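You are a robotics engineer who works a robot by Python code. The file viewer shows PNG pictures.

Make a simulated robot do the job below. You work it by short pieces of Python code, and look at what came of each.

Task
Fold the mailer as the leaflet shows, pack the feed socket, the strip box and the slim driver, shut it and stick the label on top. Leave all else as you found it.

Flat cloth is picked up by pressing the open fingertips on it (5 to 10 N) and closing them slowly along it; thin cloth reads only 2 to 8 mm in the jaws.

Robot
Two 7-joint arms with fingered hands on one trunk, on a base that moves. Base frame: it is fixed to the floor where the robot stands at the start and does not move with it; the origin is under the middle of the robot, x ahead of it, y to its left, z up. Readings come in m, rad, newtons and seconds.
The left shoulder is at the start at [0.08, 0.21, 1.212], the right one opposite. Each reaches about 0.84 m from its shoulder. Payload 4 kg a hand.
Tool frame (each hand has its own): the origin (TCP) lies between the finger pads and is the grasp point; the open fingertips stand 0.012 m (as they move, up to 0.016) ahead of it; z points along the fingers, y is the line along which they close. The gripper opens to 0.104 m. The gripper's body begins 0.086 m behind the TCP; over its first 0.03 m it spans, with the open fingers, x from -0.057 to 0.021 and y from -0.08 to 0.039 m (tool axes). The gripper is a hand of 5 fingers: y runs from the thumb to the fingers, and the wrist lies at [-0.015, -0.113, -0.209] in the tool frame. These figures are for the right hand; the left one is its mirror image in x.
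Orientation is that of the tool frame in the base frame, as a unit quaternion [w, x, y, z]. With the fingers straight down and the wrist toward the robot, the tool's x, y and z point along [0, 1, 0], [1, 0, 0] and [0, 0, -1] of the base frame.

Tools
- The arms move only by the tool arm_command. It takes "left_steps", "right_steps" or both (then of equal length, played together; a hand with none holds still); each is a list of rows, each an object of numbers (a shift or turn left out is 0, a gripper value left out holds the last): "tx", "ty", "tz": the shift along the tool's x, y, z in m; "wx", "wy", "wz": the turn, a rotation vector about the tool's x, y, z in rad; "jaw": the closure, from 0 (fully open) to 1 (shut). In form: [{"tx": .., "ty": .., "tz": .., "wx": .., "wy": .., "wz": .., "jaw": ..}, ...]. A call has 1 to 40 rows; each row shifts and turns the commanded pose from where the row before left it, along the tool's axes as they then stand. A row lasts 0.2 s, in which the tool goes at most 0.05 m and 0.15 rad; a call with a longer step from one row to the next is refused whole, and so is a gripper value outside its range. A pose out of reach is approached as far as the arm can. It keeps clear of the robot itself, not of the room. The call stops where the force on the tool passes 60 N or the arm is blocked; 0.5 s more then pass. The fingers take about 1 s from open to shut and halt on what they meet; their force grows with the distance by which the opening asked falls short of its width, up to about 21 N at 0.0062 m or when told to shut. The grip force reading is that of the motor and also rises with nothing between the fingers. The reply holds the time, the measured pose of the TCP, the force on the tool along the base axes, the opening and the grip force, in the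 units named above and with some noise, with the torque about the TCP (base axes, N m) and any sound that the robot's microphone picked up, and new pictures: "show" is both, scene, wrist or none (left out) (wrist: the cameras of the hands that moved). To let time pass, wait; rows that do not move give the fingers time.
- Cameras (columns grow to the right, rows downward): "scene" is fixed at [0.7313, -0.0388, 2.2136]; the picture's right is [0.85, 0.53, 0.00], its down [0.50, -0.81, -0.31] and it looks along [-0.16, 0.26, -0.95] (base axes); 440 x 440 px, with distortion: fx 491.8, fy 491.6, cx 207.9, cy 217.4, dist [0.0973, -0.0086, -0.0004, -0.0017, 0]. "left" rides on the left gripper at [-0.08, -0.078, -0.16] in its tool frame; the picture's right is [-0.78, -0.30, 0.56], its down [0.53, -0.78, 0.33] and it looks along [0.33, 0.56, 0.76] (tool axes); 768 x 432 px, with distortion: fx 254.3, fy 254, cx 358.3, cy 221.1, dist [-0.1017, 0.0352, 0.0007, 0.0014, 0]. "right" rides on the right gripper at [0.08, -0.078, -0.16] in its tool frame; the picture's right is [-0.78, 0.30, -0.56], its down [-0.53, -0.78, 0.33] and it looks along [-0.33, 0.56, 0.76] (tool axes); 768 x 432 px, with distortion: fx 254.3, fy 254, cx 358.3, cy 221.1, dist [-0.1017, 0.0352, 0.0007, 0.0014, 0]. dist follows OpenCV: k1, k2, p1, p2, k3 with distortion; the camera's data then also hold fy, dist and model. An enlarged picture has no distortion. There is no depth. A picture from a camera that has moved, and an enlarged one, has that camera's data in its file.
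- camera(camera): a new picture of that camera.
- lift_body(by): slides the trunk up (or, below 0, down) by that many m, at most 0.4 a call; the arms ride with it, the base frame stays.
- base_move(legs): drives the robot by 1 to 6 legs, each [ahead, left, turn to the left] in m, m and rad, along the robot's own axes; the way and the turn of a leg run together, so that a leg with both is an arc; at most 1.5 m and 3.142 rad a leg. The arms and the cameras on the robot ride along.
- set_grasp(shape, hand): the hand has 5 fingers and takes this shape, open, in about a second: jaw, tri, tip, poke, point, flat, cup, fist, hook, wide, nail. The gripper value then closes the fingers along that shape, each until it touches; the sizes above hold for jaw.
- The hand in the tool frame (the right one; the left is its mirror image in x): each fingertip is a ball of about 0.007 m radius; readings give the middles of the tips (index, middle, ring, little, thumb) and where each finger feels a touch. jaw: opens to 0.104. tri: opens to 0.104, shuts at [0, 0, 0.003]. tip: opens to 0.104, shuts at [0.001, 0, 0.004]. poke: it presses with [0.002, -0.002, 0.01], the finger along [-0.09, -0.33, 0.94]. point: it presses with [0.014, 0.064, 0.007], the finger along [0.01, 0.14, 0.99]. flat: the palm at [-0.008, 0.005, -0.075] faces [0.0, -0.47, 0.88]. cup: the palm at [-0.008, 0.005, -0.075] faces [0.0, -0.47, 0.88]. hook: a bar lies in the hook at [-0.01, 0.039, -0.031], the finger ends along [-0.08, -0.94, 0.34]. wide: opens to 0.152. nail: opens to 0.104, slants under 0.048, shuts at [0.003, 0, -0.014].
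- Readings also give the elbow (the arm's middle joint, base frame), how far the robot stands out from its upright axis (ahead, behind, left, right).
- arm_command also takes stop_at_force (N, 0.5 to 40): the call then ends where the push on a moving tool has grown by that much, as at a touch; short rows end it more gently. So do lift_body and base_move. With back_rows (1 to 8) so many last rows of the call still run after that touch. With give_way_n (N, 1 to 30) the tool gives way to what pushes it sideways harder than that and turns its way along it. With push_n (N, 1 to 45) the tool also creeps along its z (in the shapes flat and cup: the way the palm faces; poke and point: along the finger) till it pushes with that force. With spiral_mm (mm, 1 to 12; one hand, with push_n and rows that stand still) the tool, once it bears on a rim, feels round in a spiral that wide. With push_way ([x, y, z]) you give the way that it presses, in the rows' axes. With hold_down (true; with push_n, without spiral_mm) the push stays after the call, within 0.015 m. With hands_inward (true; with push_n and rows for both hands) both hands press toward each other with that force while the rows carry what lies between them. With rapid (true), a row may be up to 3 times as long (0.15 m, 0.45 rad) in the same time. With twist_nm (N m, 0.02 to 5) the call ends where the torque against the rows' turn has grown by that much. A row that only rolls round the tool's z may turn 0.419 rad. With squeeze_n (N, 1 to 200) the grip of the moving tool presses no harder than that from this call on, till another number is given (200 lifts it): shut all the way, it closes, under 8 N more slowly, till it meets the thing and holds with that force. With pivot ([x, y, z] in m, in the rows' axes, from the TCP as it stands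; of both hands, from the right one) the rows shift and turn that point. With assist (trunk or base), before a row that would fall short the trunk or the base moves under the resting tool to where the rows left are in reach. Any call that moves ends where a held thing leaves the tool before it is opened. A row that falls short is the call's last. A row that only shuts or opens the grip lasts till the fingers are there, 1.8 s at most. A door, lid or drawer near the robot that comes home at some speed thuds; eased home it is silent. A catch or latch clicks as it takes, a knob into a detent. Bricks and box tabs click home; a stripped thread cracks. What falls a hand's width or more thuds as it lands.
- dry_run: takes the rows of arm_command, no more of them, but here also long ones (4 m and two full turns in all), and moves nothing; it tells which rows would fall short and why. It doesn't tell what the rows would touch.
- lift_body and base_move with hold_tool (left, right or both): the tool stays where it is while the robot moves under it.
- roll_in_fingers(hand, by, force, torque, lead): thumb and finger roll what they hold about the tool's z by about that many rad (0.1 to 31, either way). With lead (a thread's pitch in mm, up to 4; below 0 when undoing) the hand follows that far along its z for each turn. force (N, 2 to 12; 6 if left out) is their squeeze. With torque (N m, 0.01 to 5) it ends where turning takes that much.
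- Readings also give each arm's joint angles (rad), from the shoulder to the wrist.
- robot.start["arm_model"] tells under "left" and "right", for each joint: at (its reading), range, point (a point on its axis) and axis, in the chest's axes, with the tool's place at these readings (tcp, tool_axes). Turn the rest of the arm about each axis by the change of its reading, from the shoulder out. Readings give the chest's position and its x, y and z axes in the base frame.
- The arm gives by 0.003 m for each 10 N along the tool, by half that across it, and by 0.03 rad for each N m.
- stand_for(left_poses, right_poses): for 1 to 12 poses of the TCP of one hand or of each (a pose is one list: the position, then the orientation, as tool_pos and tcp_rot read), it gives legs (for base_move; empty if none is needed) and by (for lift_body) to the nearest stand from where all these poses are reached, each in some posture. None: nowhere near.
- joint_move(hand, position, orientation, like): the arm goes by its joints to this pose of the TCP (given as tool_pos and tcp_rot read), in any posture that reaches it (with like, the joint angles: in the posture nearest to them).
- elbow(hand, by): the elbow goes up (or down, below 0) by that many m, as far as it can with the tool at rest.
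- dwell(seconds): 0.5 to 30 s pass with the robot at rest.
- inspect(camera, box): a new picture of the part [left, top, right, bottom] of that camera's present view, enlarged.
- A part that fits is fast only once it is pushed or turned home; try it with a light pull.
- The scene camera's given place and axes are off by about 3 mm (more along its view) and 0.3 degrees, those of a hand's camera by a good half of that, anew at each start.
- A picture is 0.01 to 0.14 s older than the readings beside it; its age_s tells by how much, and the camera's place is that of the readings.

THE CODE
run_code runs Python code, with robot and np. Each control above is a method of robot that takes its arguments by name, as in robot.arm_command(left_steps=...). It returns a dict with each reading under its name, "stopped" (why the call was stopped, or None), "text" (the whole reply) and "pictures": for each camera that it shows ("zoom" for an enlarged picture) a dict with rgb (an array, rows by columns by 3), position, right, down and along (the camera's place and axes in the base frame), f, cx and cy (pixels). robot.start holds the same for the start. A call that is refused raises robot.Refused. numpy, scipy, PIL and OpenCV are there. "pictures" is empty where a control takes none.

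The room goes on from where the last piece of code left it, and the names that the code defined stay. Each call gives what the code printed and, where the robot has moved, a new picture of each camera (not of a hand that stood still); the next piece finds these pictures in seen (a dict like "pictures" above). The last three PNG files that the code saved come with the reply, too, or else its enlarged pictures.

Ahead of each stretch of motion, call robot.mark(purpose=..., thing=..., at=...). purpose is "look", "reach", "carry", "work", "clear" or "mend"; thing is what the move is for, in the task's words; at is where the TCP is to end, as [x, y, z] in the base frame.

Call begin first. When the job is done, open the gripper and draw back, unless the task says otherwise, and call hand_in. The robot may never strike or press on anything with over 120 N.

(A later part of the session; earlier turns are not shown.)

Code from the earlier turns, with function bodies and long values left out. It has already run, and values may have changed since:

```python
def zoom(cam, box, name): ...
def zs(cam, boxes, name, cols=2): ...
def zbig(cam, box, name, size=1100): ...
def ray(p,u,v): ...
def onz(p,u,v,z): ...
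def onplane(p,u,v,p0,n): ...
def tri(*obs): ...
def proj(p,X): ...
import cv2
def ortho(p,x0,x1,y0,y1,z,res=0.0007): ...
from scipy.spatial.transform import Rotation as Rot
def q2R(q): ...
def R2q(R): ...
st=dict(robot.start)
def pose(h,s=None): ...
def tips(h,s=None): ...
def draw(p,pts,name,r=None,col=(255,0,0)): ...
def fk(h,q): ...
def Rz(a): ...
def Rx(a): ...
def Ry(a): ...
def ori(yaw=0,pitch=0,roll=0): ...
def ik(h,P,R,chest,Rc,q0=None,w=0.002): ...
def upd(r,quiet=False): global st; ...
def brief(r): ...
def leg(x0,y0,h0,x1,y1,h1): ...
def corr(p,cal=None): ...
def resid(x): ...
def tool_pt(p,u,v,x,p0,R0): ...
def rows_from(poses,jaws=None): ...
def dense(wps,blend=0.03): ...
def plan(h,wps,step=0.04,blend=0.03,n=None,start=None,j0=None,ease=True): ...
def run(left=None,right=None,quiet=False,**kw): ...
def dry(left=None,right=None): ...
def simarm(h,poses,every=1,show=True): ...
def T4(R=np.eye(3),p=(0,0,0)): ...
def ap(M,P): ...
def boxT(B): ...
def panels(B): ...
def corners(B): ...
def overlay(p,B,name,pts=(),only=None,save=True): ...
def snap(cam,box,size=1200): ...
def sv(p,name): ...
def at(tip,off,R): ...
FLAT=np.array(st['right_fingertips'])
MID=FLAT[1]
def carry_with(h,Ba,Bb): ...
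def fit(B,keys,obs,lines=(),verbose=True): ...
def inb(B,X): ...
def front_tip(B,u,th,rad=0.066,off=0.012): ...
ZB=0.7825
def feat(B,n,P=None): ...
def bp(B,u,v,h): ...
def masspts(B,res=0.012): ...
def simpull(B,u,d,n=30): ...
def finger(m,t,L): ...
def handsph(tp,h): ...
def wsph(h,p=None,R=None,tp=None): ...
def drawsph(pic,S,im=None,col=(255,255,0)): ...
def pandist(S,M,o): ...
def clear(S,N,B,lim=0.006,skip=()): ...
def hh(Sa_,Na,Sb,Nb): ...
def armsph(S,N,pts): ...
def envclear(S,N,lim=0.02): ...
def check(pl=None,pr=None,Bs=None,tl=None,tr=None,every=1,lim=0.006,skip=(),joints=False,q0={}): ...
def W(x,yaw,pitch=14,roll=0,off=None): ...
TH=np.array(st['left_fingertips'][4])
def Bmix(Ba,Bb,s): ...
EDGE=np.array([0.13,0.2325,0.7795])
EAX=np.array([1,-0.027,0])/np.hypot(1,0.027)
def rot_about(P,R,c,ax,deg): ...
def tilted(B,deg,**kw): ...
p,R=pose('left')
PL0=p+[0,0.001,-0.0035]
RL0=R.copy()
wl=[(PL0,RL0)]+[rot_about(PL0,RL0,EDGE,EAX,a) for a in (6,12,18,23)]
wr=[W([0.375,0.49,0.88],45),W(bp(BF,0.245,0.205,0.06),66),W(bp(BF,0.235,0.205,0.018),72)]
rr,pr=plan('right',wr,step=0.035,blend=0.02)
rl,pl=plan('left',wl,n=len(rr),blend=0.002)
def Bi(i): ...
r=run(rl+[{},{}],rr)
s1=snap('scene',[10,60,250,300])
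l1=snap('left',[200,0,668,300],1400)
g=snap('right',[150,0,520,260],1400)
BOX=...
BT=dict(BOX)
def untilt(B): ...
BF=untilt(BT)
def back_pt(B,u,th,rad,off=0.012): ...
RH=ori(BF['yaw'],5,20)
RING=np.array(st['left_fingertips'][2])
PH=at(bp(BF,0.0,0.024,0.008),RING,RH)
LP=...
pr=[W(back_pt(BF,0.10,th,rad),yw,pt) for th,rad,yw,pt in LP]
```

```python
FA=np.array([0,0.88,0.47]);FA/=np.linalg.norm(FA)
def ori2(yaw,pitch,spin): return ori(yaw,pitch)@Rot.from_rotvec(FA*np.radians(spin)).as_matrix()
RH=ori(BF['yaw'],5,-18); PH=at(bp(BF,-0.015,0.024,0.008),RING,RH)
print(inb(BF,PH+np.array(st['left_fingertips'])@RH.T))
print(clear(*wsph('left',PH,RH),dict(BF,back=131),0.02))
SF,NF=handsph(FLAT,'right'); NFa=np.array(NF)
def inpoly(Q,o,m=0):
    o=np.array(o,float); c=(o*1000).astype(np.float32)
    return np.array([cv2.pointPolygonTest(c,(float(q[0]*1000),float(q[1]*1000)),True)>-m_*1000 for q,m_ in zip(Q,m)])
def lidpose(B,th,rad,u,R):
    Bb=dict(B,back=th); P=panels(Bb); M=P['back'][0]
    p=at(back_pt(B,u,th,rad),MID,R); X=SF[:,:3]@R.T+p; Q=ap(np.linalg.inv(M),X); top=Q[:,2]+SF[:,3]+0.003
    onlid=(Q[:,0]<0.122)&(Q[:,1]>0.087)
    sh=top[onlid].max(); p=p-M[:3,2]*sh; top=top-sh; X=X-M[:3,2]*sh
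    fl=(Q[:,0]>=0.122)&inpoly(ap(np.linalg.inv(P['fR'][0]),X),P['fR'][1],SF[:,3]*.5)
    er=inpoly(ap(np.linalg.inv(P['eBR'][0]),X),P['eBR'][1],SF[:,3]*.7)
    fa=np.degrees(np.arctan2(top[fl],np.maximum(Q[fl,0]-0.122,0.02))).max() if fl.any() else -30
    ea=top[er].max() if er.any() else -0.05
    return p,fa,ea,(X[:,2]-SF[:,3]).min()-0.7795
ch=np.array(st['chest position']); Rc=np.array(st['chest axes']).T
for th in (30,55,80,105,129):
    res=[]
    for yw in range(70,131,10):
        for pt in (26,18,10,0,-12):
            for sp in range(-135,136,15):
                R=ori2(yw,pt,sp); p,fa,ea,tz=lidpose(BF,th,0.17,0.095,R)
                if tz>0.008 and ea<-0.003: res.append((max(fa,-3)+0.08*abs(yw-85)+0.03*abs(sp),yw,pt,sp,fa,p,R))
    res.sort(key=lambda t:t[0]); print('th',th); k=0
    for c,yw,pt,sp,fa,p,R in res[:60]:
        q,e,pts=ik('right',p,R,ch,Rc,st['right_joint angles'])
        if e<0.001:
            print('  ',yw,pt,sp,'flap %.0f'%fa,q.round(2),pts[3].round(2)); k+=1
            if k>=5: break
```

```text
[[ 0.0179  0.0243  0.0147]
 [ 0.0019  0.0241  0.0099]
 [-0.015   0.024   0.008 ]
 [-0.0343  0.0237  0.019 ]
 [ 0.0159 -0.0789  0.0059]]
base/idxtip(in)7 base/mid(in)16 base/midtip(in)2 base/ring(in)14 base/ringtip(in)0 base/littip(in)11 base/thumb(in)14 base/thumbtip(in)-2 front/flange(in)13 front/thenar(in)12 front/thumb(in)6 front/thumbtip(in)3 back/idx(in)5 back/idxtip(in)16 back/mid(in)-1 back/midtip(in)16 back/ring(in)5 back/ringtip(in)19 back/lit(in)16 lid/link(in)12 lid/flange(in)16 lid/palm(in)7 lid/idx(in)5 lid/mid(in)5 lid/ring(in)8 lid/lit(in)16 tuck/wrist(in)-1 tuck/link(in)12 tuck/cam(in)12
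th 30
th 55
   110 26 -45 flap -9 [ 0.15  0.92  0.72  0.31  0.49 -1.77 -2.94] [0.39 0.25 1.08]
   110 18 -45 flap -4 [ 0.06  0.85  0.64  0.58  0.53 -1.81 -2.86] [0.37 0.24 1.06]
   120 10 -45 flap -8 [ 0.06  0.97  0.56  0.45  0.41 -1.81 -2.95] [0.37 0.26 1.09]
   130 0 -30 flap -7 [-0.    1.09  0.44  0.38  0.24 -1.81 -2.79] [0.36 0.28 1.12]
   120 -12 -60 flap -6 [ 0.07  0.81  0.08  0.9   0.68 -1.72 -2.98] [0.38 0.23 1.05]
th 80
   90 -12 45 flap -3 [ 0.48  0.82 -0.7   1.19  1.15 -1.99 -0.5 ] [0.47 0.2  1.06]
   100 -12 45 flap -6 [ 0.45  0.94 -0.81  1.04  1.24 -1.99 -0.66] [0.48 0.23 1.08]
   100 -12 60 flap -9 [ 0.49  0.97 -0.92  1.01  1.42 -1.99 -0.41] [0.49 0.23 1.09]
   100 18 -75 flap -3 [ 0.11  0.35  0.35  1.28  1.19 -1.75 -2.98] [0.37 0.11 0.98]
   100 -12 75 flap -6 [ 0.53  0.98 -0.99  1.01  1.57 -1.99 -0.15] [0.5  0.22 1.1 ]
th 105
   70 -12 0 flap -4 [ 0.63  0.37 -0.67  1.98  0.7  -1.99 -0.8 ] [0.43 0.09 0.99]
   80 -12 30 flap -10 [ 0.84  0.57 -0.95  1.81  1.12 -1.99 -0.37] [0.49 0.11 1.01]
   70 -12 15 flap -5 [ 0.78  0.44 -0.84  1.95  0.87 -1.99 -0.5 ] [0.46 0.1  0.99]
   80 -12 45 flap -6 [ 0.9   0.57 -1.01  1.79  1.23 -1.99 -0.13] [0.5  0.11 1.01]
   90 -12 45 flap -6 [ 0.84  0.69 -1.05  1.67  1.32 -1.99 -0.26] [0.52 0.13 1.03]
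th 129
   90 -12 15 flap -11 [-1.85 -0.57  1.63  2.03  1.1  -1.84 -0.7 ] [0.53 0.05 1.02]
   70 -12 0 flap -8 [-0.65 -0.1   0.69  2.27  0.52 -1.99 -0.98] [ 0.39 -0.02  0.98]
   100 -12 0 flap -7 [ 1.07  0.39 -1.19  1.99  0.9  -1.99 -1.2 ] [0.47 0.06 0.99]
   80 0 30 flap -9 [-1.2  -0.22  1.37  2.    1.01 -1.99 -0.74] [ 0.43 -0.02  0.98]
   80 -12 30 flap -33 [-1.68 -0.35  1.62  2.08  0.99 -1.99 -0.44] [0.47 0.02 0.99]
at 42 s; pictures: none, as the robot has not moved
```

```python
IDX=FLAT[0]
def lidpose2(B,th,rad,u,R):
    Bb=dict(B,back=th); P=panels(Bb); M=P['back'][0]
    p=at(back_pt(B,u,th,rad),IDX,R); X=SF[:,:3]@R.T+p; Q=ap(np.linalg.inv(M),X); top=Q[:,2]+SF[:,3]+0.003
    on=inpoly(ap(np.linalg.inv(P['fR'][0]),X),P['fR'][1],SF[:,3]*.3)|((Q[:,0]<0.122)&(Q[:,1]>0.087))
    i=np.where(on)[0][top[on].argmax()]; p=p-M[:3,2]*top[i]
    return p,NF[i],Q[i,:2]
LP=[(17,0.185,0.15,86,22),(30,0.19,0.15,94,26),(45,0.19,0.15,100,26),(60,0.19,0.15,103,22),(75,0.19,0.15,103,18),(90,0.19,0.15,103,16),(105,0.19,0.15,101,14),(118,0.19,0.15,98,14),(131,0.19,0.15,95,14)]
prl=[]
for th,rad,u,yw,pt in LP:
    R=ori(yw,pt); p,n,Q=lidpose2(BF,th,rad,u,R); prl.append((p,R)); print(th,n,Q,inb(BF,p+R@IDX))
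TL25=np.array(st['left_fingertips']); TL25[:4,1]-=0.005; TL25[4,1]+=0.005; TL25[:,2]+=0.0005
RH=ori(BF['yaw'],4.5,-16); PH=at(bp(BF,-0.012,0.016,0.008),TL25[2],RH); print(inb(BF,PH+TL25@RH.T))
qe=check([(PH,RH)]*len(prl),prl,lambda i:dict(BF,back=LP[i][0]),tl=TL25,joints=True,lim=0.003)
```

```text
17 thumbtip [0.1999 0.1614] [0.15   0.274  0.0256]
30 thumbtip [0.1973 0.1725] [0.15   0.2672 0.0702]
45 thumbtip [0.1996 0.1813] [0.15   0.2432 0.1139]
60 thumbtip [0.1999 0.1903] [0.15   0.2093 0.1496]
75 thumbtip [0.1992 0.1982] [0.15   0.1667 0.1757]
90 thumbtip [0.1987 0.2045] [0.15   0.1159 0.19  ]
105 thumbtip [0.1976 0.2103] [0.15   0.063  0.1899]
118 thumbtip [0.1965 0.2141] [0.15   0.0185 0.178 ]
131 thumbtip [0.1953 0.2176] [ 0.15   -0.0227  0.1552]
[[ 0.0212  0.0163  0.0136]
 [ 0.005   0.0161  0.0093]
 [-0.012   0.016   0.008 ]
 [-0.0309  0.0158  0.0197]
 [ 0.0183 -0.077   0.0065]]
0 cam-elbow 228  | L: base/midtip(in)2 base/ringtip(in)0 base/thumbtip(in)-1 TABLE/ringtip 3 [-0.78 -0.49 -0.07  1.88 -0.53 -0.75  1.15] | R: fR/thumbtip(out)1  IKERR 0.038[ 0.3   0.95  0.71  0.05  0.3  -1.34 -2.22]
1 cam-elbow 239  | L: base/midtip(in)2 base/ringtip(in)0 base/thumbtip(in)-1 TABLE/ringtip 3 [-0.78 -0.49 -0.07  1.88 -0.53 -0.75  1.15] | R: fR/thumbtip(out)1 LEAFLET/wrist 17 IKERR 0.044[ 0.3   1.01  0.7   0.05  0.29 -1.48 -2.24]
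2 cam-elbow 251  | L: base/midtip(in)2 base/ringtip(in)0 base/thumbtip(in)-1 TABLE/ringtip 3 [-0.78 -0.49 -0.07  1.88 -0.53 -0.75  1.15] | R: fR/thumbtip(out)1 LEAFLET/wrist 14 IKERR 0.031[ 0.29  1.07  0.68  0.05  0.26 -1.63 -2.23]
3 idx-idxtip 238  | L: base/midtip(in)2 base/ringtip(in)0 base/thumbtip(in)-1 TABLE/ringtip 3 [-0.78 -0.49 -0.07  1.88 -0.53 -0.75  1.15] | R: fR/thumbtip(out)1  IKERR 0.002[ 0.28  1.13  0.64  0.05  0.22 -1.77 -2.2 ]
4 cam-elbow 214  | L: base/midtip(in)2 base/ringtip(in)0 base/thumbtip(in)-1 TABLE/ringtip 3 [-0.78 -0.49 -0.07  1.88 -0.53 -0.75  1.15] | R: fR/thumbtip(out)1  [ 0.32  0.82 -0.03  0.75  0.92 -1.99 -1.89]
5 idx-midtip 197  | L: base/midtip(in)2 base/ringtip(in)0 base/thumbtip(in)-1 TABLE/ringtip 3 [-0.78 -0.49 -0.07  1.88 -0.53 -0.75  1.15] | R: fR/thumbtip(out)0  [ 0.57  0.68 -0.43  1.12  1.21 -1.99 -1.67]
6 palm-midtip 172  | L: base/midtip(in)2 base/ringtip(in)0 base/thumbtip(in)-1 TABLE/ringtip 3 [-0.78 -0.49 -0.07  1.88 -0.53 -0.75  1.15] | R: fR/thumbtip(out)0  [ 0.82  0.53 -0.66  1.42  1.27 -1.99 -1.55]
7 cam-idxtip 146  | L: base/midtip(in)2 base/ringtip(in)0 base/thumbtip(in)-1 TABLE/ringtip 3 [-0.78 -0.49 -0.07  1.88 -0.53 -0.75  1.15] | R: fR/thumbtip(out)0  [ 1.11  0.39 -0.88  1.61  1.25 -1.99 -1.53]
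8 cam-idxtip 118  | L: base/midtip(in)2 base/ringtip(in)0 base/thumbtip(in)-1 back/mid(in)3 tuck/wrist(in)-3 TABLE/ringtip 3 [-0.78 -0.49 -0.07  1.88 -0.53 -0.75  1.15] | R: fR/thumbtip(out)-0  [ 1.59  0.26 -1.27  1.73  1.18 -1.99 -1.6 ]
at 42 s; pictures: none, as the robot has not moved
```

```python
THB=FLAT[4]
def lidpose3(B,th,rad,u,R):
    Bb=dict(B,back=th); P=panels(Bb); M=P['back'][0]
    p=at(back_pt(B,u,th,rad),THB,R); X=SF[:,:3]@R.T+p; Q=ap(np.linalg.inv(M),X); top=Q[:,2]+SF[:,3]+0.003
    on=inpoly(ap(np.linalg.inv(P['fR'][0]),X),P['fR'][1],SF[:,3]*.3)|((Q[:,0]<0.122)&(Q[:,1]>0.087))
    i=np.where(on)[0][top[on].argmax()]; p=p-M[:3,2]*top[i]
    return p,NF[i],Q[i,:2]
LP=[(17,0.135,0.115,72,22,0),(30,0.14,0.115,78,26,8),(45,0.145,0.112,85,26,12),(60,0.15,0.11,88,24,10),(75,0.15,0.11,90,22,5),(90,0.15,0.11,90,20,0),(105,0.15,0.11,90,18,0),(118,0.15,0.11,90,16,0),(131,0.15,0.11,90,14,0)]
prl=[]
for th,rad,u,yw,pt,sp in LP:
    R=ori2(yw,pt,sp); p,n,Q=lidpose3(BF,th,rad,u,R); prl.append((p,R)); print(th,n,Q,inb(BF,p+R@THB),inb(BF,p+R@MID))
qe=check([(PH,RH)]*len(prl),prl,lambda i:dict(BF,back=LP[i][0]),tl=TL25,joints=True,lim=0.003)
```

```text
17 palm [0.1995 0.1536] [0.115  0.228  0.0051] [ 0.0752  0.2923 -0.0008]
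30 palm [0.1994 0.165 ] [0.115  0.2183 0.055 ] [0.0686 0.2776 0.0459]
45 thumbtip [0.112 0.145] [0.112  0.1984 0.0951] [0.0588 0.2509 0.0824]
60 thumbtip [0.11 0.15] [0.11   0.1725 0.1247] [0.0545 0.2226 0.1118]
75 thumbtip [0.11 0.15] [0.11   0.1374 0.1422] [0.0528 0.186  0.1319]
90 thumbtip [0.11 0.15] [0.11   0.0989 0.15  ] [0.0525 0.1478 0.1422]
105 thumbtip [0.11 0.15] [0.11   0.0597 0.1476] [0.0528 0.1086 0.1379]
118 thumbtip [0.11 0.15] [0.11   0.0273 0.1374] [0.0532 0.0761 0.1257]
131 thumbtip [0.11 0.15] [ 0.11   -0.0021  0.1201] [0.0537 0.0468 0.1066]
0 cam-elbow 187  | L: base/midtip(in)2 base/ringtip(in)0 base/thumbtip(in)-1 TABLE/ringtip 3 [-0.78 -0.49 -0.07  1.88 -0.53 -0.75  1.15] | R: fR/palm(out)0 TABLE/midtip -8 IKERR 0.006[ 0.2   0.84  0.81  0.05  0.41 -1.16 -2.17]
1 cam-elbow 200  | L: base/midtip(in)2 base/ringtip(in)0 base/thumbtip(in)-1 TABLE/ringtip 3 [-0.78 -0.49 -0.07  1.88 -0.53 -0.75  1.15] | R: fR/palm(out)0 fR/thenar(out)3  IKERR 0.006[ 0.21  0.89  0.78  0.05  0.38 -1.35 -2.04]
2 idx-thumbtip 193  | L: base/midtip(in)2 base/ringtip(in)0 base/thumbtip(in)-1 TABLE/ringtip 3 [-0.78 -0.49 -0.07  1.88 -0.53 -0.75  1.15] | R: lid/thumbtip(out)1 fR/thumb(out)2 fR/thumbtip(out)2  [ 0.16  0.92  0.75  0.14  0.35 -1.54 -1.94]
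3 cam-elbow 134  | L: base/midtip(in)2 base/ringtip(in)0 base/thumbtip(in)-1 TABLE/ringtip 3 [-0.78 -0.49 -0.07  1.88 -0.53 -0.75  1.15] | R: lid/thumbtip(out)1  [-0.05  0.78  0.78  0.61  0.42 -1.78 -1.85]
4 cam-elbow 95  | L: base/midtip(in)2 base/ringtip(in)0 base/thumbtip(in)-1 TABLE/ringtip 3 [-0.78 -0.49 -0.07  1.88 -0.53 -0.75  1.15] | R: lid/thumbtip(out)1  [-0.19  0.65  0.8   0.95  0.49 -1.9  -1.83]
5 cam-elbow 73  | L: base/midtip(in)2 base/ringtip(in)0 base/thumbtip(in)-1 TABLE/ringtip 3 [-0.78 -0.49 -0.07  1.88 -0.53 -0.75  1.15] | R: lid/thumbtip(out)0  [-0.31  0.51  0.83  1.23  0.58 -1.95 -1.81]
6 cam-elbow 76  | L: base/midtip(in)2 base/ringtip(in)0 base/thumbtip(in)-1 TABLE/ringtip 3 [-0.78 -0.49 -0.07  1.88 -0.53 -0.75  1.15] | R: lid/thumbtip(out)0  [-0.41  0.37  0.86  1.41  0.66 -1.96 -1.75]
7 idx-idxtip 78  | L: base/midtip(in)2 base/ringtip(in)0 base/thumbtip(in)-1 TABLE/ringtip 3 [-0.78 -0.49 -0.07  1.88 -0.53 -0.75  1.15] | R: lid/thumbtip(out)0  [-0.49  0.24  0.87  1.52  0.74 -1.93 -1.71]
8 idx-midtip 53  | L: base/midtip(in)2 base/ringtip(in)0 base/thumbtip(in)-1 back/mid(in)3 tuck/wrist(in)-3 TABLE/ringtip 3 [-0.78 -0.49 -0.07  1.88 -0.53 -0.75  1.15] | R: lid/thumbtip(out)-0  [-0.56  0.09  0.84  1.6   0.82 -1.85 -1.68]
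at 42 s; pictures: none, as the robot has not moved
```

```python
LP=[(30,0.135,0.12,73,26,6),(45,0.14,0.113,81,26,12),(60,0.148,0.11,87,24,10),(75,0.15,0.11,90,22,5),(90,0.15,0.11,90,20,0),(105,0.15,0.11,90,18,0),(118,0.15,0.11,90,16,0),(131,0.15,0.11,90,14,0)]
prl=[]
for th,rad,u,yw,pt,sp in LP:
    R=ori2(yw,pt,sp); p,n,Q=lidpose3(BF,th,rad,u,R); prl.append((p,R))
RH=ori(BF['yaw'],4,-20); PH=at(bp(BF,-0.012,0.016,0.0075),TL25[2],RH); print(inb(BF,PH+TL25@RH.T))
pe,Re=prl[0]
wr=[(at(bp(BF,0.17,0.245,0.04),MID,ori2(71,22,3)),ori2(71,22,3)),(pe-[0,0,0.004],Re)]
rr,pr=plan('right',wr,step=0.032,blend=0.015); print(len(rr))
check(None,pr,BT,joints=True,lim=0.005)
pm,Rm=rot_about(PL0,RL0,EDGE,EAX,11); Rm=Ry(-7)@Rm; pm=at(rot_about(PL0+RL0@TH,RL0,EDGE,EAX,11)[0],TH,Rm)
wl=[(pm,Rm,0.17),(PH,RH,0.25)]
rl,pl=plan('left',wl,step=0.025,blend=0.01); print(len(rl))
dry([{}]*(len(rr)-1)+rl,rr)
```

```text
[[ 0.0207  0.0163  0.0154]
 [ 0.0049  0.016   0.01  ]
 [-0.012   0.016   0.0075]
 [-0.0317  0.016   0.0178]
 [ 0.0181 -0.0771  0.0088]]
7
0 cam-elbow 163  | L: base/idxtip(in)-0 base/midtip(in)0 base/ringtip(in)4 base/thumbtip(in)-2 front/thumbtip(in)3   | R:  TABLE/midtip 8 [ 0.3   0.62  0.74  0.68  0.34 -1.67 -2.14]
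1 cam-elbow 162  | R:   [ 0.28  0.63  0.75  0.67  0.36 -1.66 -2.12]
2 cam-elbow 162  | R:   [ 0.24  0.65  0.77  0.62  0.39 -1.63 -2.09]
3 cam-elbow 164  | R:   [ 0.21  0.67  0.8   0.56  0.42 -1.6  -2.06]
4 cam-elbow 165  | R:   [ 0.18  0.7   0.81  0.5   0.44 -1.55 -2.04]
5 cam-elbow 169  | R:   [ 0.15  0.73  0.81  0.42  0.45 -1.49 -2.03]
6 cam-elbow 179  | R:   [ 0.14  0.77  0.81  0.3   0.45 -1.42 -2.03]
7 cam-elbow 186  | R:   [ 0.15  0.8   0.81  0.23  0.45 -1.38 -2.04]
9
every row is in reach
at 42 s; pictures: scene
```

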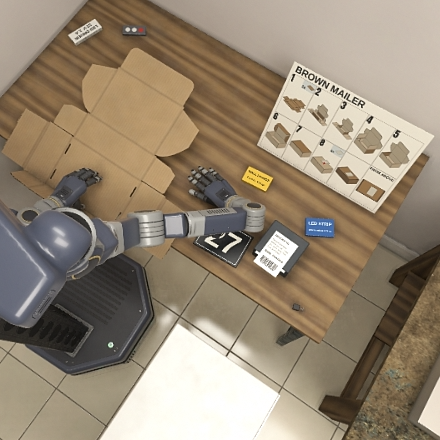

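```python
robot.mark(purpose='reach',thing='mailer lid',at=list(wr[-1][0]))
r=run([{}]*(len(rr)-1)+rl,rr)
def down(h): return [float(x) for x in pose(h)[1].T@np.array([0,0,-1.])]
robot.mark(purpose='work',thing='mailer',at=list(PH))
r=run(left=[{},{},{},{}],push_n=18,push_way=down('left'),hold_down=True)
BOX=dict(BF,back=28); print(inb(BOX,tips('left')))
s1=snap('scene',[10,40,250,280]); overlay(s1,BOX,'z1.png',tips('left'))
l1=snap('left',[200,0,768,400],1400); overlay(l1,BOX,'z2.png')
g=snap('right',[150,0,620,300],1400); overlay(g,BOX,'z3.png',tips('right'))
```

```text
t=45.3 stopped=None
  l p=[0.1307, 0.2371, 0.8003] F=[-2.5, 0.0, 8.2] w=0.0769 g=0.0 elbow=[-0.1578, -0.1145, 1.0265]
  r p=[0.2878, 0.4959, 0.7592] F=[0.4, -0.2, -2.2] w=0.0 g=0.1 elbow=[0.3815, 0.2239, 1.0525]
  > left_touch: [-, -, [0.0314, 0.0489, 0.0068], -, -]
  > right_touch: [-, -, -, -, [0.0429, 0.0572, -0.0524]]
  > left joints allow a turn about the tool's z of: [0.873, -2.094]
  > right joints allow a turn about the tool's z of: [3.491, 0.0]
t=46.6 stopped=None
  l p=[0.1309, 0.2383, 0.7978] F=[-4.2, -0.1, 16.7] w=0.0768 g=0.0 elbow=[-0.1552, -0.113, 1.0255]
  r p=[0.2877, 0.4956, 0.7592] F=[0.0, 0.6, -3.4] w=0.0 g=0.0 elbow=[0.3847, 0.2251, 1.0511]
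  > left_mean force: [-3.45, 0.08, 13.64]
  > left_still pressing with: 18
  > left_touch: [-, -, [0.0317, 0.0475, 0.0065], -, [0.0064, -0.0513, 0.0095]]
  > right_mean force: [0.94, 0.23, -2.74]
  > right_touch: [-, -, -, -, [0.0464, 0.0568, -0.053]]
  > left joints allow a turn about the tool's z of: [0.873, -2.269]
[[ 0.0193  0.0213  0.0184]
 [ 0.0039  0.0215  0.0127]
 [-0.0127  0.0206  0.0113]
 [-0.0306  0.0188  0.0184]
 [ 0.0163 -0.0721  0.0076]]
at 47 s; pictures: scene, right, left, z1.png, z2.png, z3.png
```

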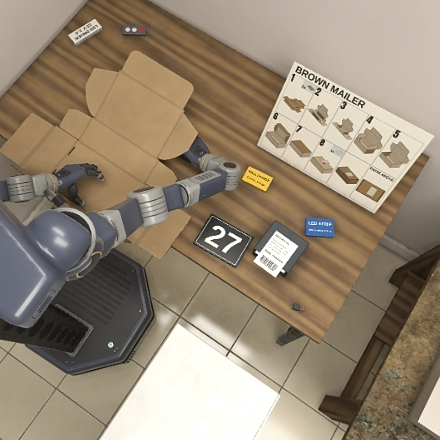

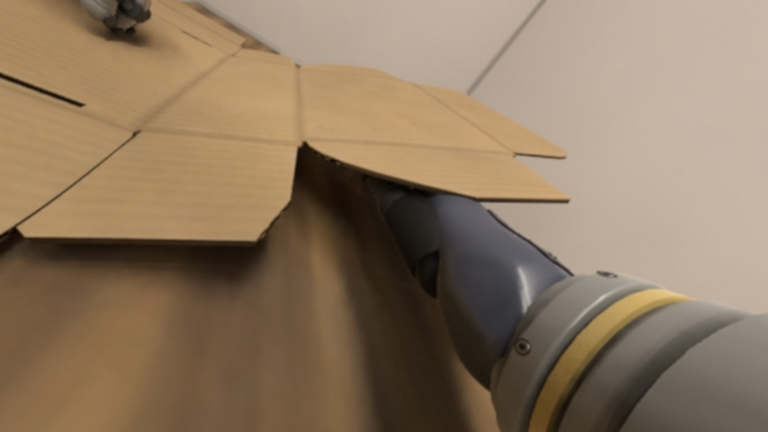

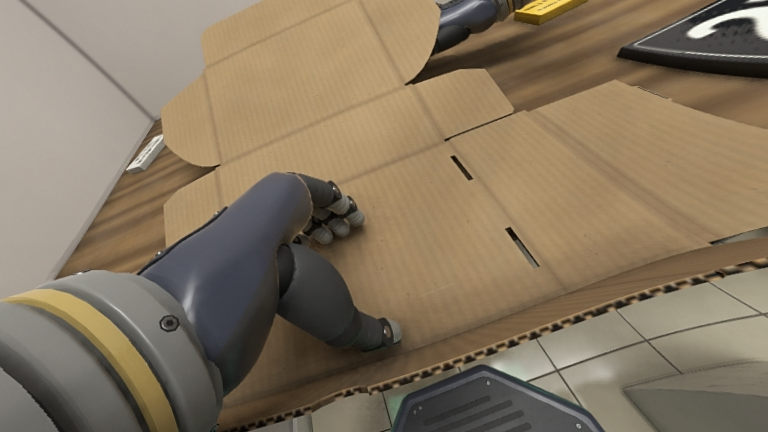

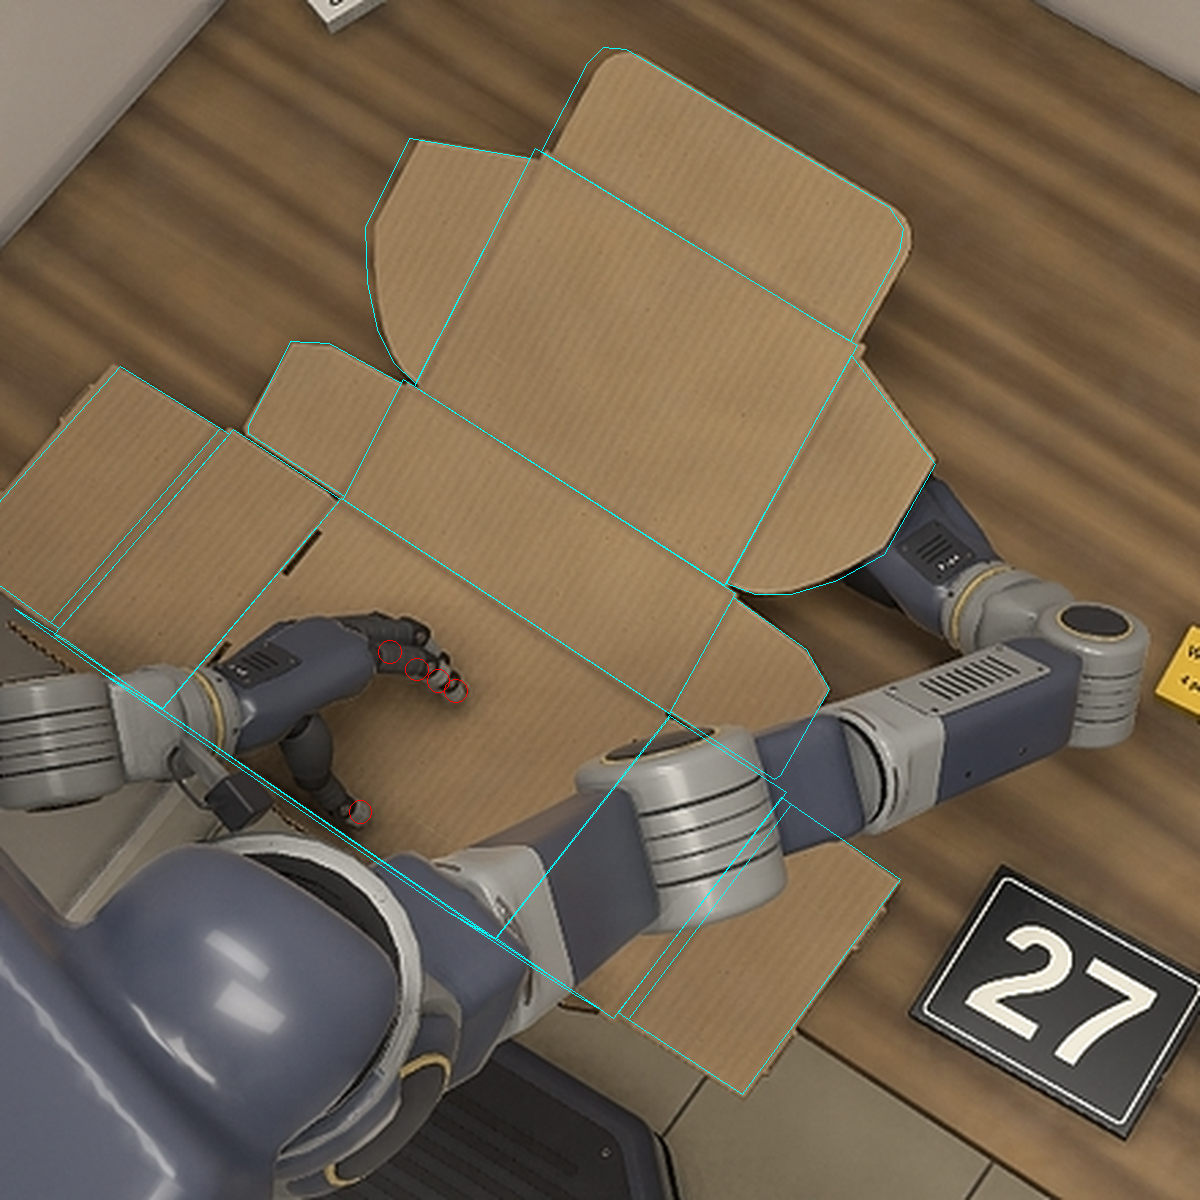

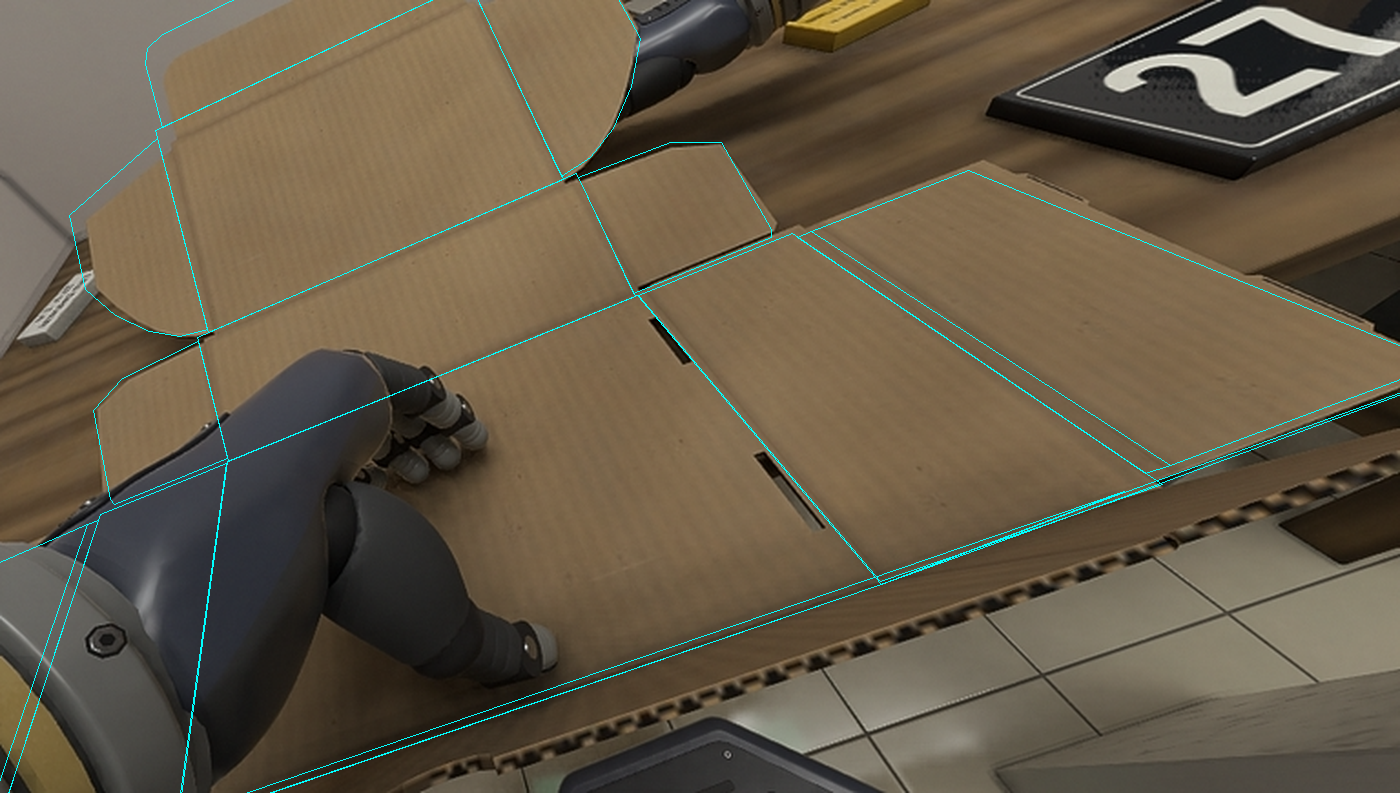

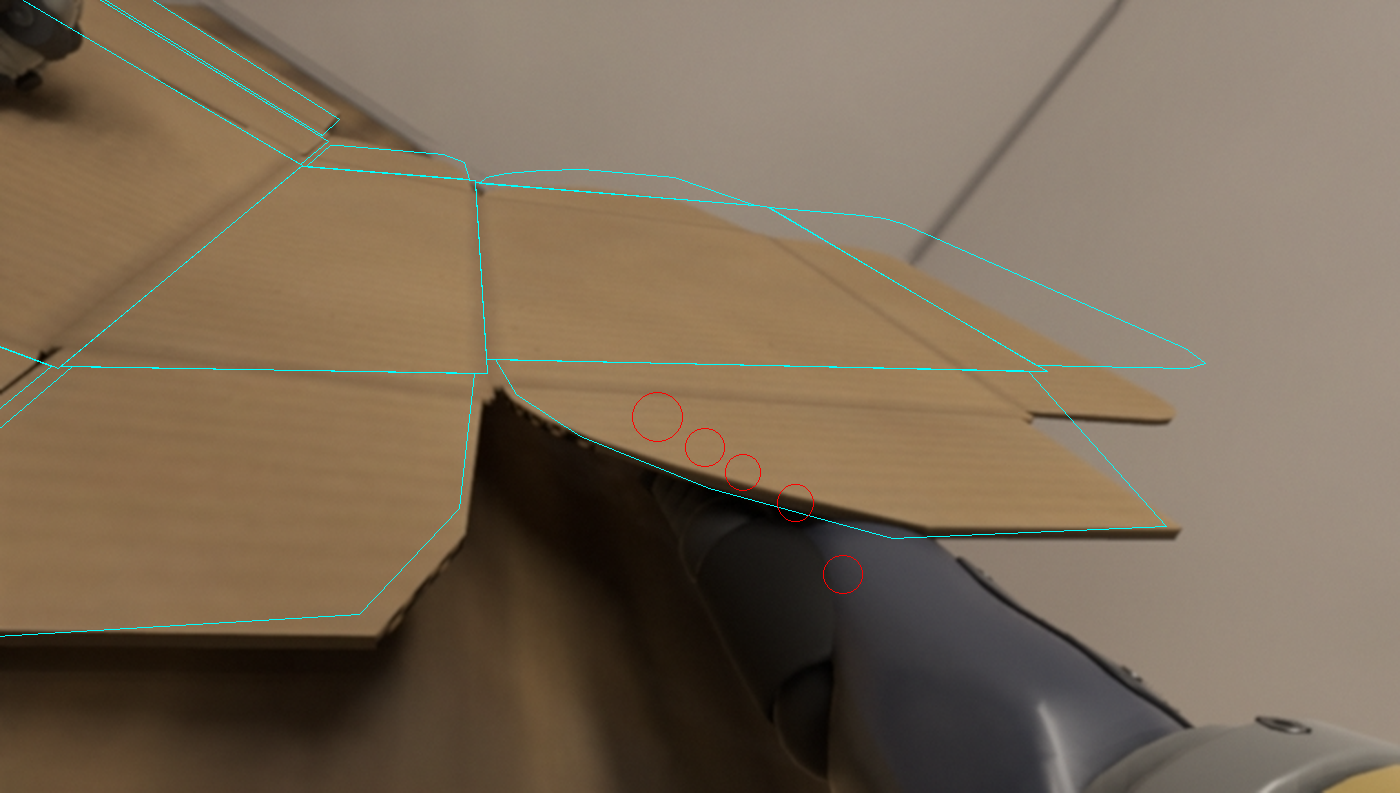

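```python
rr,pr=plan('right',prl[1:],step=0.022,blend=0.006); print(len(rr))
dry(None,rr)
robot.mark(purpose='work',thing='mailer back wall',at=list(prl[-1][0]))
r=run(right=rr+[{},{}]); print(r['right_joint angles'])
BOX=dict(BF,back=129,lid=4); print(inb(BOX,tips('left')))
s1=snap('scene',[10,80,230,300]); overlay(s1,BOX,'z1.png',tips('right'))
l1=snap('left',[200,0,768,400],1400); overlay(l1,BOX,'z2.png')
g=snap('right',[100,0,620,400],1400); overlay(g,BOX,'z3.png',tips('right'))
```

```text
15
every row is in reach
t=50.5 stopped=None
  l p=[0.1317, 0.2382, 0.7968] F=[-4.5, 0.8, 18.3] w=0.0804 g=0.2 elbow=[-0.1526, -0.1124, 1.022]
  r p=[0.2709, 0.2962, 0.8457] F=[-0.9, 0.9, 0.3] w=0.0 g=0.0 elbow=[0.346, 0.0291, 0.9707]
  > left_mean force: [-4.26, -0.01, 17.51]
  > left_still pressing with: 18
  > left_touch: [[-0.0117, 0.0346, -0.0835], -, [0.0307, 0.0492, 0.007], -, [0.0053, -0.0504, 0.0113]]
  > right_mean force: [-0.14, 2.06, 1.02]
  > right_touch: [-, -, -, -, [0.0477, 0.0588, -0.0403]]
  > right joints allow a turn about the tool's z of: [2.967, -0.175]
[-0.6, 0.094, 0.897, 1.604, 0.82, -1.855, -1.681]
[[ 0.0212  0.022   0.0168]
 [ 0.0049  0.0215  0.011 ]
 [-0.0132  0.0206  0.0092]
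 [-0.031   0.0191  0.0167]
 [ 0.0171 -0.0726  0.007 ]]
at 50 s; pictures: scene, right, left, z1.png, z2.png, z3.png
```

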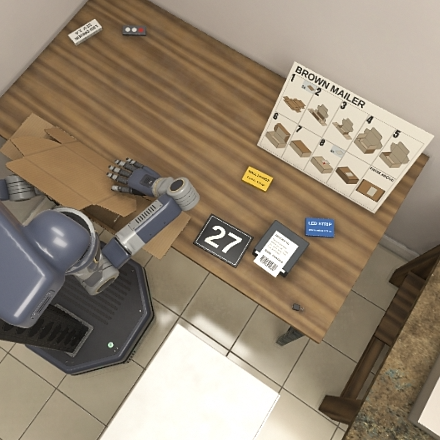

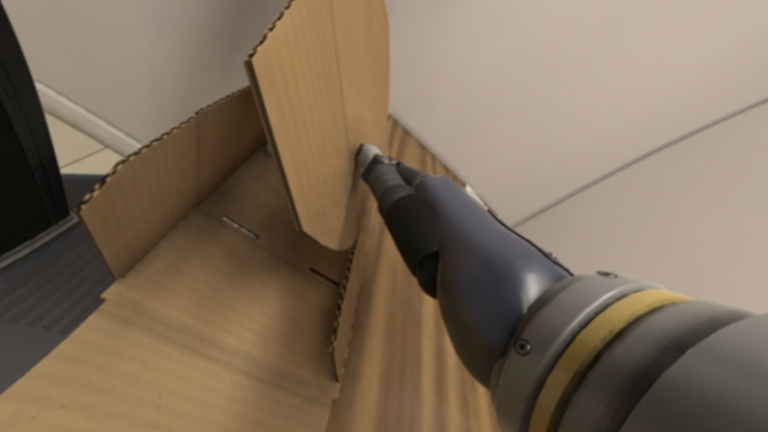

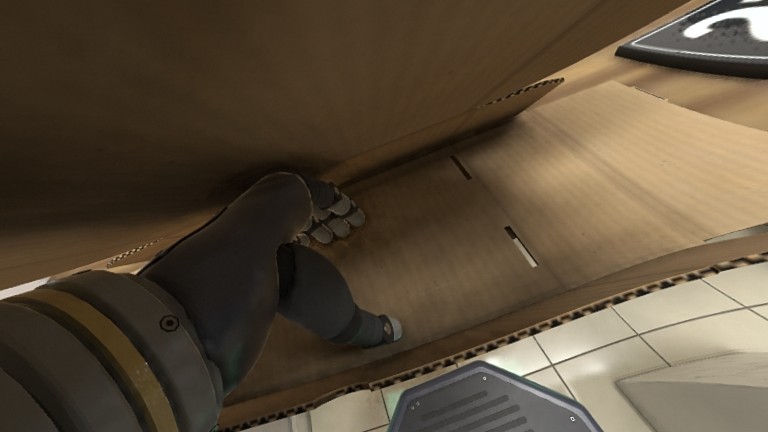

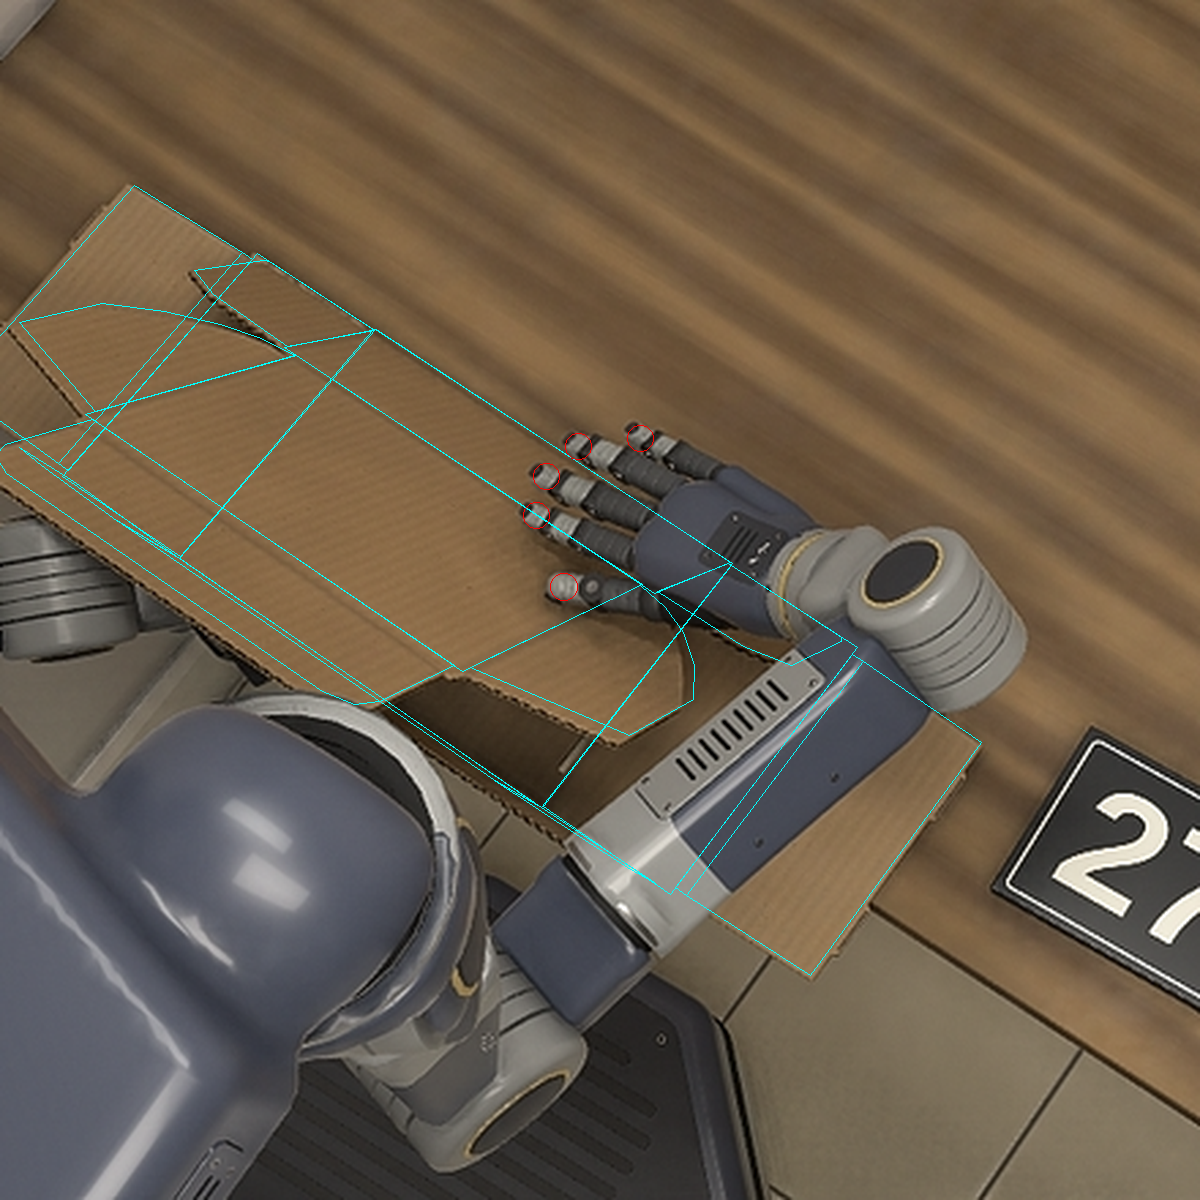

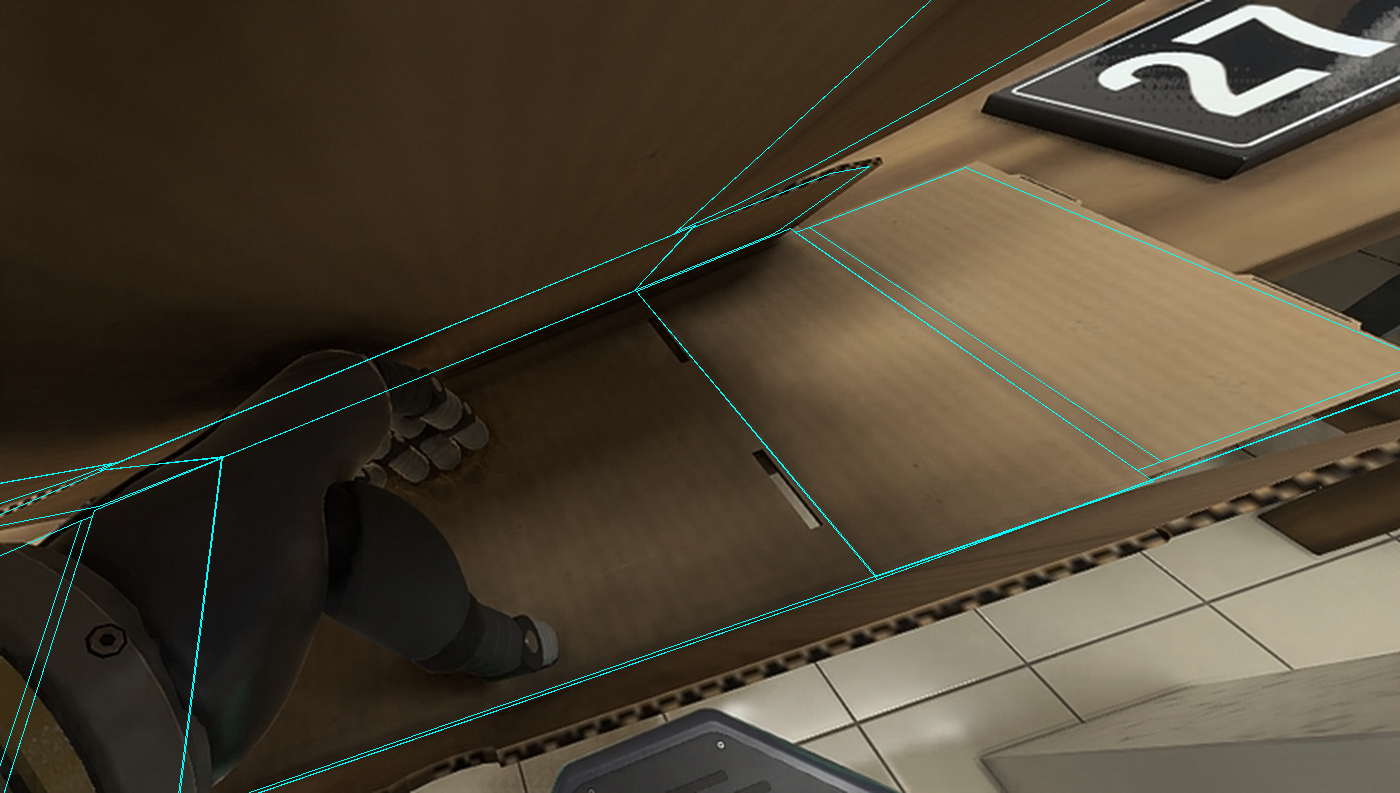

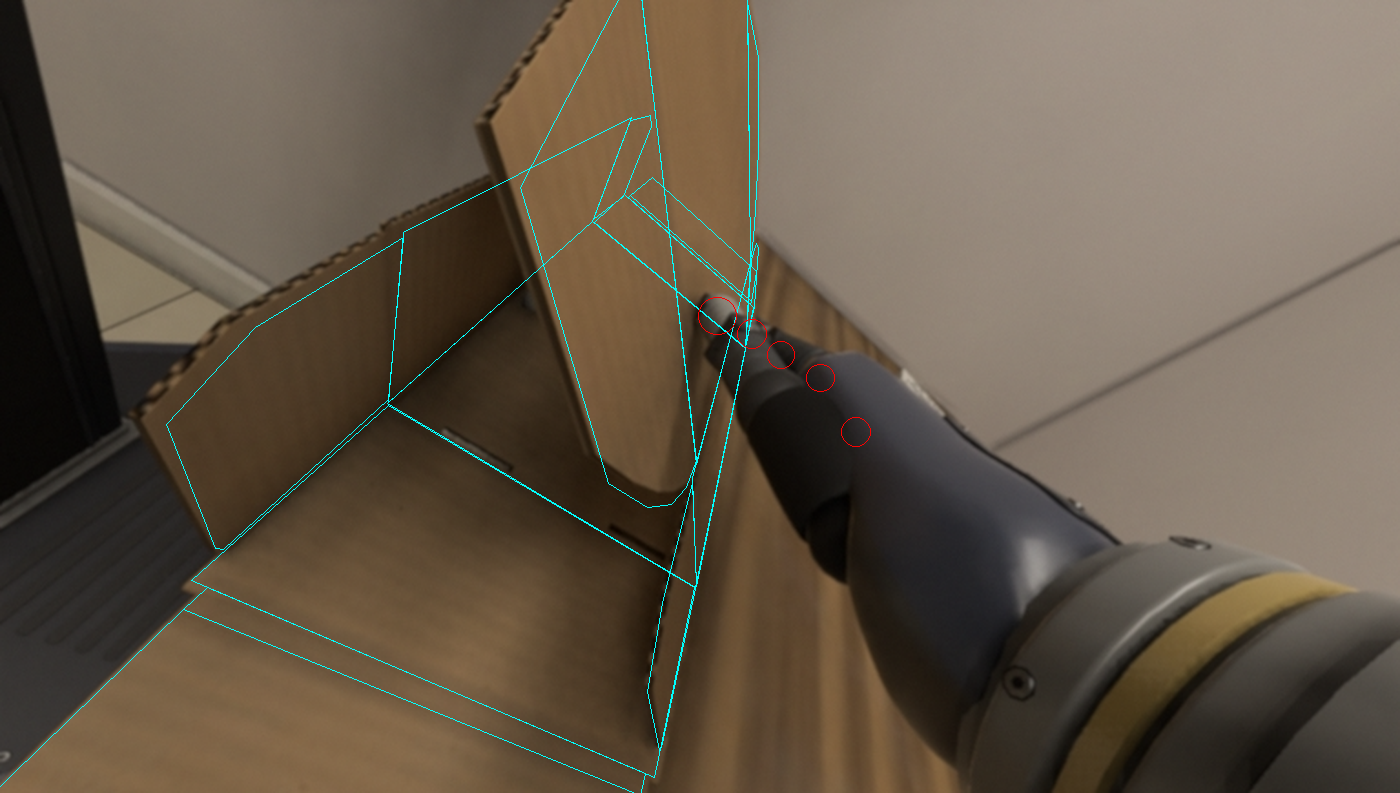

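```python
BOX=fit(dict(BOX),['x','y','yaw','back','lid','fR','front','eFR','eBR'],[(s1,'LtipFar',130,185),(s1,'RtipFar',981,741),(s1,'RtipNear',811,975),(s1,'flapR.m',620,744),(s1,'flapL.m',8,330),(s1,'earBL.m',190,274),(l1,'slotRfar',670,341),(l1,'slotRnear',788,489),(l1,'RtipFar',972,162),(l1,'earBR.m',879,162),(l1,'frontR.m',1166,536),
 (g,'flapR.m',483,124),(g,'earFR.m',137,412),(g,'RshNear',184,586),(g,'slotRnear',478,450),(g,'earBR.m',652,660)],
 [(l1,'frontL.m','frontR.m',1000,594),(l1,'frontL.m','frontR.m',700,697),(g,'frontL.m','frontR.m',450,198)])
print(st['clock'])
```

```text
{'x': 0.1179, 'y': 0.2618, 'yaw': -2.4088, 'back': 130.6811, 'lid': 2.6604, 'fR': 1.5882, 'front': 78.0363, 'eFR': 1.6218, 'eBR': -2.0448} res mm [ 0.4  2.6 -0.8  2.  -1.1  1.6  2.3  0.6  3.7  0.2  0.5  0.4 -2.7  0.5 -2.  -0.7 -2.5  3.3 -3.8  0.1  1.2 -0.7  0.2  8.1 -0.1  0.2  0.2 -2.3 -0.6 -1.8 -0.5
  9.8 -0.4 -0.6  3.2]
50.5
at 50 s; pictures: none, as the robot has not moved
```

```python
BF=dict(BOX,back=87,lid=0,fR=0,eFR=0,eBR=0,front=78)
def pushpose(B,pn,ab,R,off,h='right',tp=None,margin=0.3,only=None):
    "put tool point off at the outer face of panel pn at (a,b), then shift along the normal till the hand just touches"
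    M,o=panels(B)[pn]; S,N=handsph(FLAT if tp is None else tp,h)
    p=at(ap(M,[ab[0],ab[1],-0.011]),off,R); X=S[:,:3]@R.T+p; Q=ap(np.linalg.inv(M),X); top=Q[:,2]+S[:,3]+0.003
    on=inpoly(Q,o,S[:,3]*margin)&(np.abs(Q[:,2])<0.06)
    if only: on&=np.array([any(n.startswith(k) for k in only) for n in N])
    i=np.where(on)[0][top[on].argmax()]
    return p-M[:3,2]*top[i],N[i],Q[i,:2]
EP=[(0,0.062,106,12),(22,0.062,112,12),(45,0.064,112,12),(68,0.066,108,12),(90,0.07,98,12),(112,0.072,82,12),(136,0.072,64,12)]
pre=[]
for ps,lev,yw,pt in EP:
    R=ori(yw,pt); off=IDX if ps<100 else MID*.6+IDX*.4
    p,n,Q=pushpose(dict(BF,eBR=ps),'eBR',(-0.03,lev),R,off); pre.append((p,R)); print(ps,n,Q,inb(BF,p+R@IDX))
qe=check(None,pre,lambda i:dict(BF,eBR=EP[i][0]),joints=True,lim=0.008)
```

```text
0 idxtip [-0.03   0.062] [0.1925 0.1005 0.0294]
22 idxtip [-0.03   0.062] [0.1919 0.0765 0.0307]
45 midtip [-0.0328  0.0392] [0.186  0.055  0.0318]
68 midtip [-0.0329  0.0439] [0.1759 0.0372 0.0327]
90 midtip [-0.033   0.0508] [0.1571 0.0201 0.0336]
112 midtip [-0.0313  0.065 ] [0.126  0.0029 0.0326]
136 ringtip [-0.0339  0.0431] [0.0933 0.0115 0.0321]
0 idxtip-midtip 165  | L: base/midtip(in)4 base/ringtip(in)2 base/thumbtip(in)-1 TABLE/ringtip 5  | R: eBR/idx(out)3 eBR/idxtip(out)-1  [ 0.21  0.67  0.5   0.63  0.28 -1.88 -2.36]
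1 idxtip-midtip 152  | L: base/midtip(in)4 base/ringtip(in)2 base/thumbtip(in)-1 TABLE/ringtip 5  | R: eBR/idxtip(out)-1 eBR/midtip(out)8  [ 0.19  0.64  0.47  0.67  0.27 -1.94 -2.41]
2 idxtip-midtip 139  | L: base/midtip(in)4 base/ringtip(in)2 base/thumbtip(in)-1 TABLE/ringtip 5  | R: eBR/idxtip(out)3 eBR/midtip(out)2  [ 0.14  0.55  0.49  0.82  0.3  -1.99 -2.39]
3 idxtip-midtip 126  | L: base/midtip(in)4 base/ringtip(in)2 base/thumbtip(in)-1 TABLE/ringtip 5  | R: eBR/midtip(out)2  [ 0.18  0.42  0.35  0.99  0.48 -1.99 -2.28]
4 idxtip-midtip 108  | L: base/midtip(in)4 base/ringtip(in)2 base/thumbtip(in)-1 TABLE/ringtip 5  | R: eBR/midtip(out)2 eBR/ringtip(out)4  [ 0.13  0.23  0.4   1.23  0.62 -1.94 -2.12]
5 idxtip-midtip 82  | L: base/midtip(in)4 base/ringtip(in)2 base/thumbtip(in)-1 TABLE/ringtip 5  | R: eBR/midtip(out)2 eBR/ringtip(out)2  [ 0.13 -0.08  0.33  1.51  0.84 -1.71 -1.88]
6 idxtip-midtip 58  | L: base/midtip(in)4 base/ringtip(in)2 base/thumbtip(in)-1 TABLE/ringtip 5  | R: eBR/midtip(out)2 eBR/ringtip(out)-0  [ 0.19 -0.34  0.15  1.7   0.93 -1.35 -1.65]
at 50 s; pictures: none, as the robot has not moved
```

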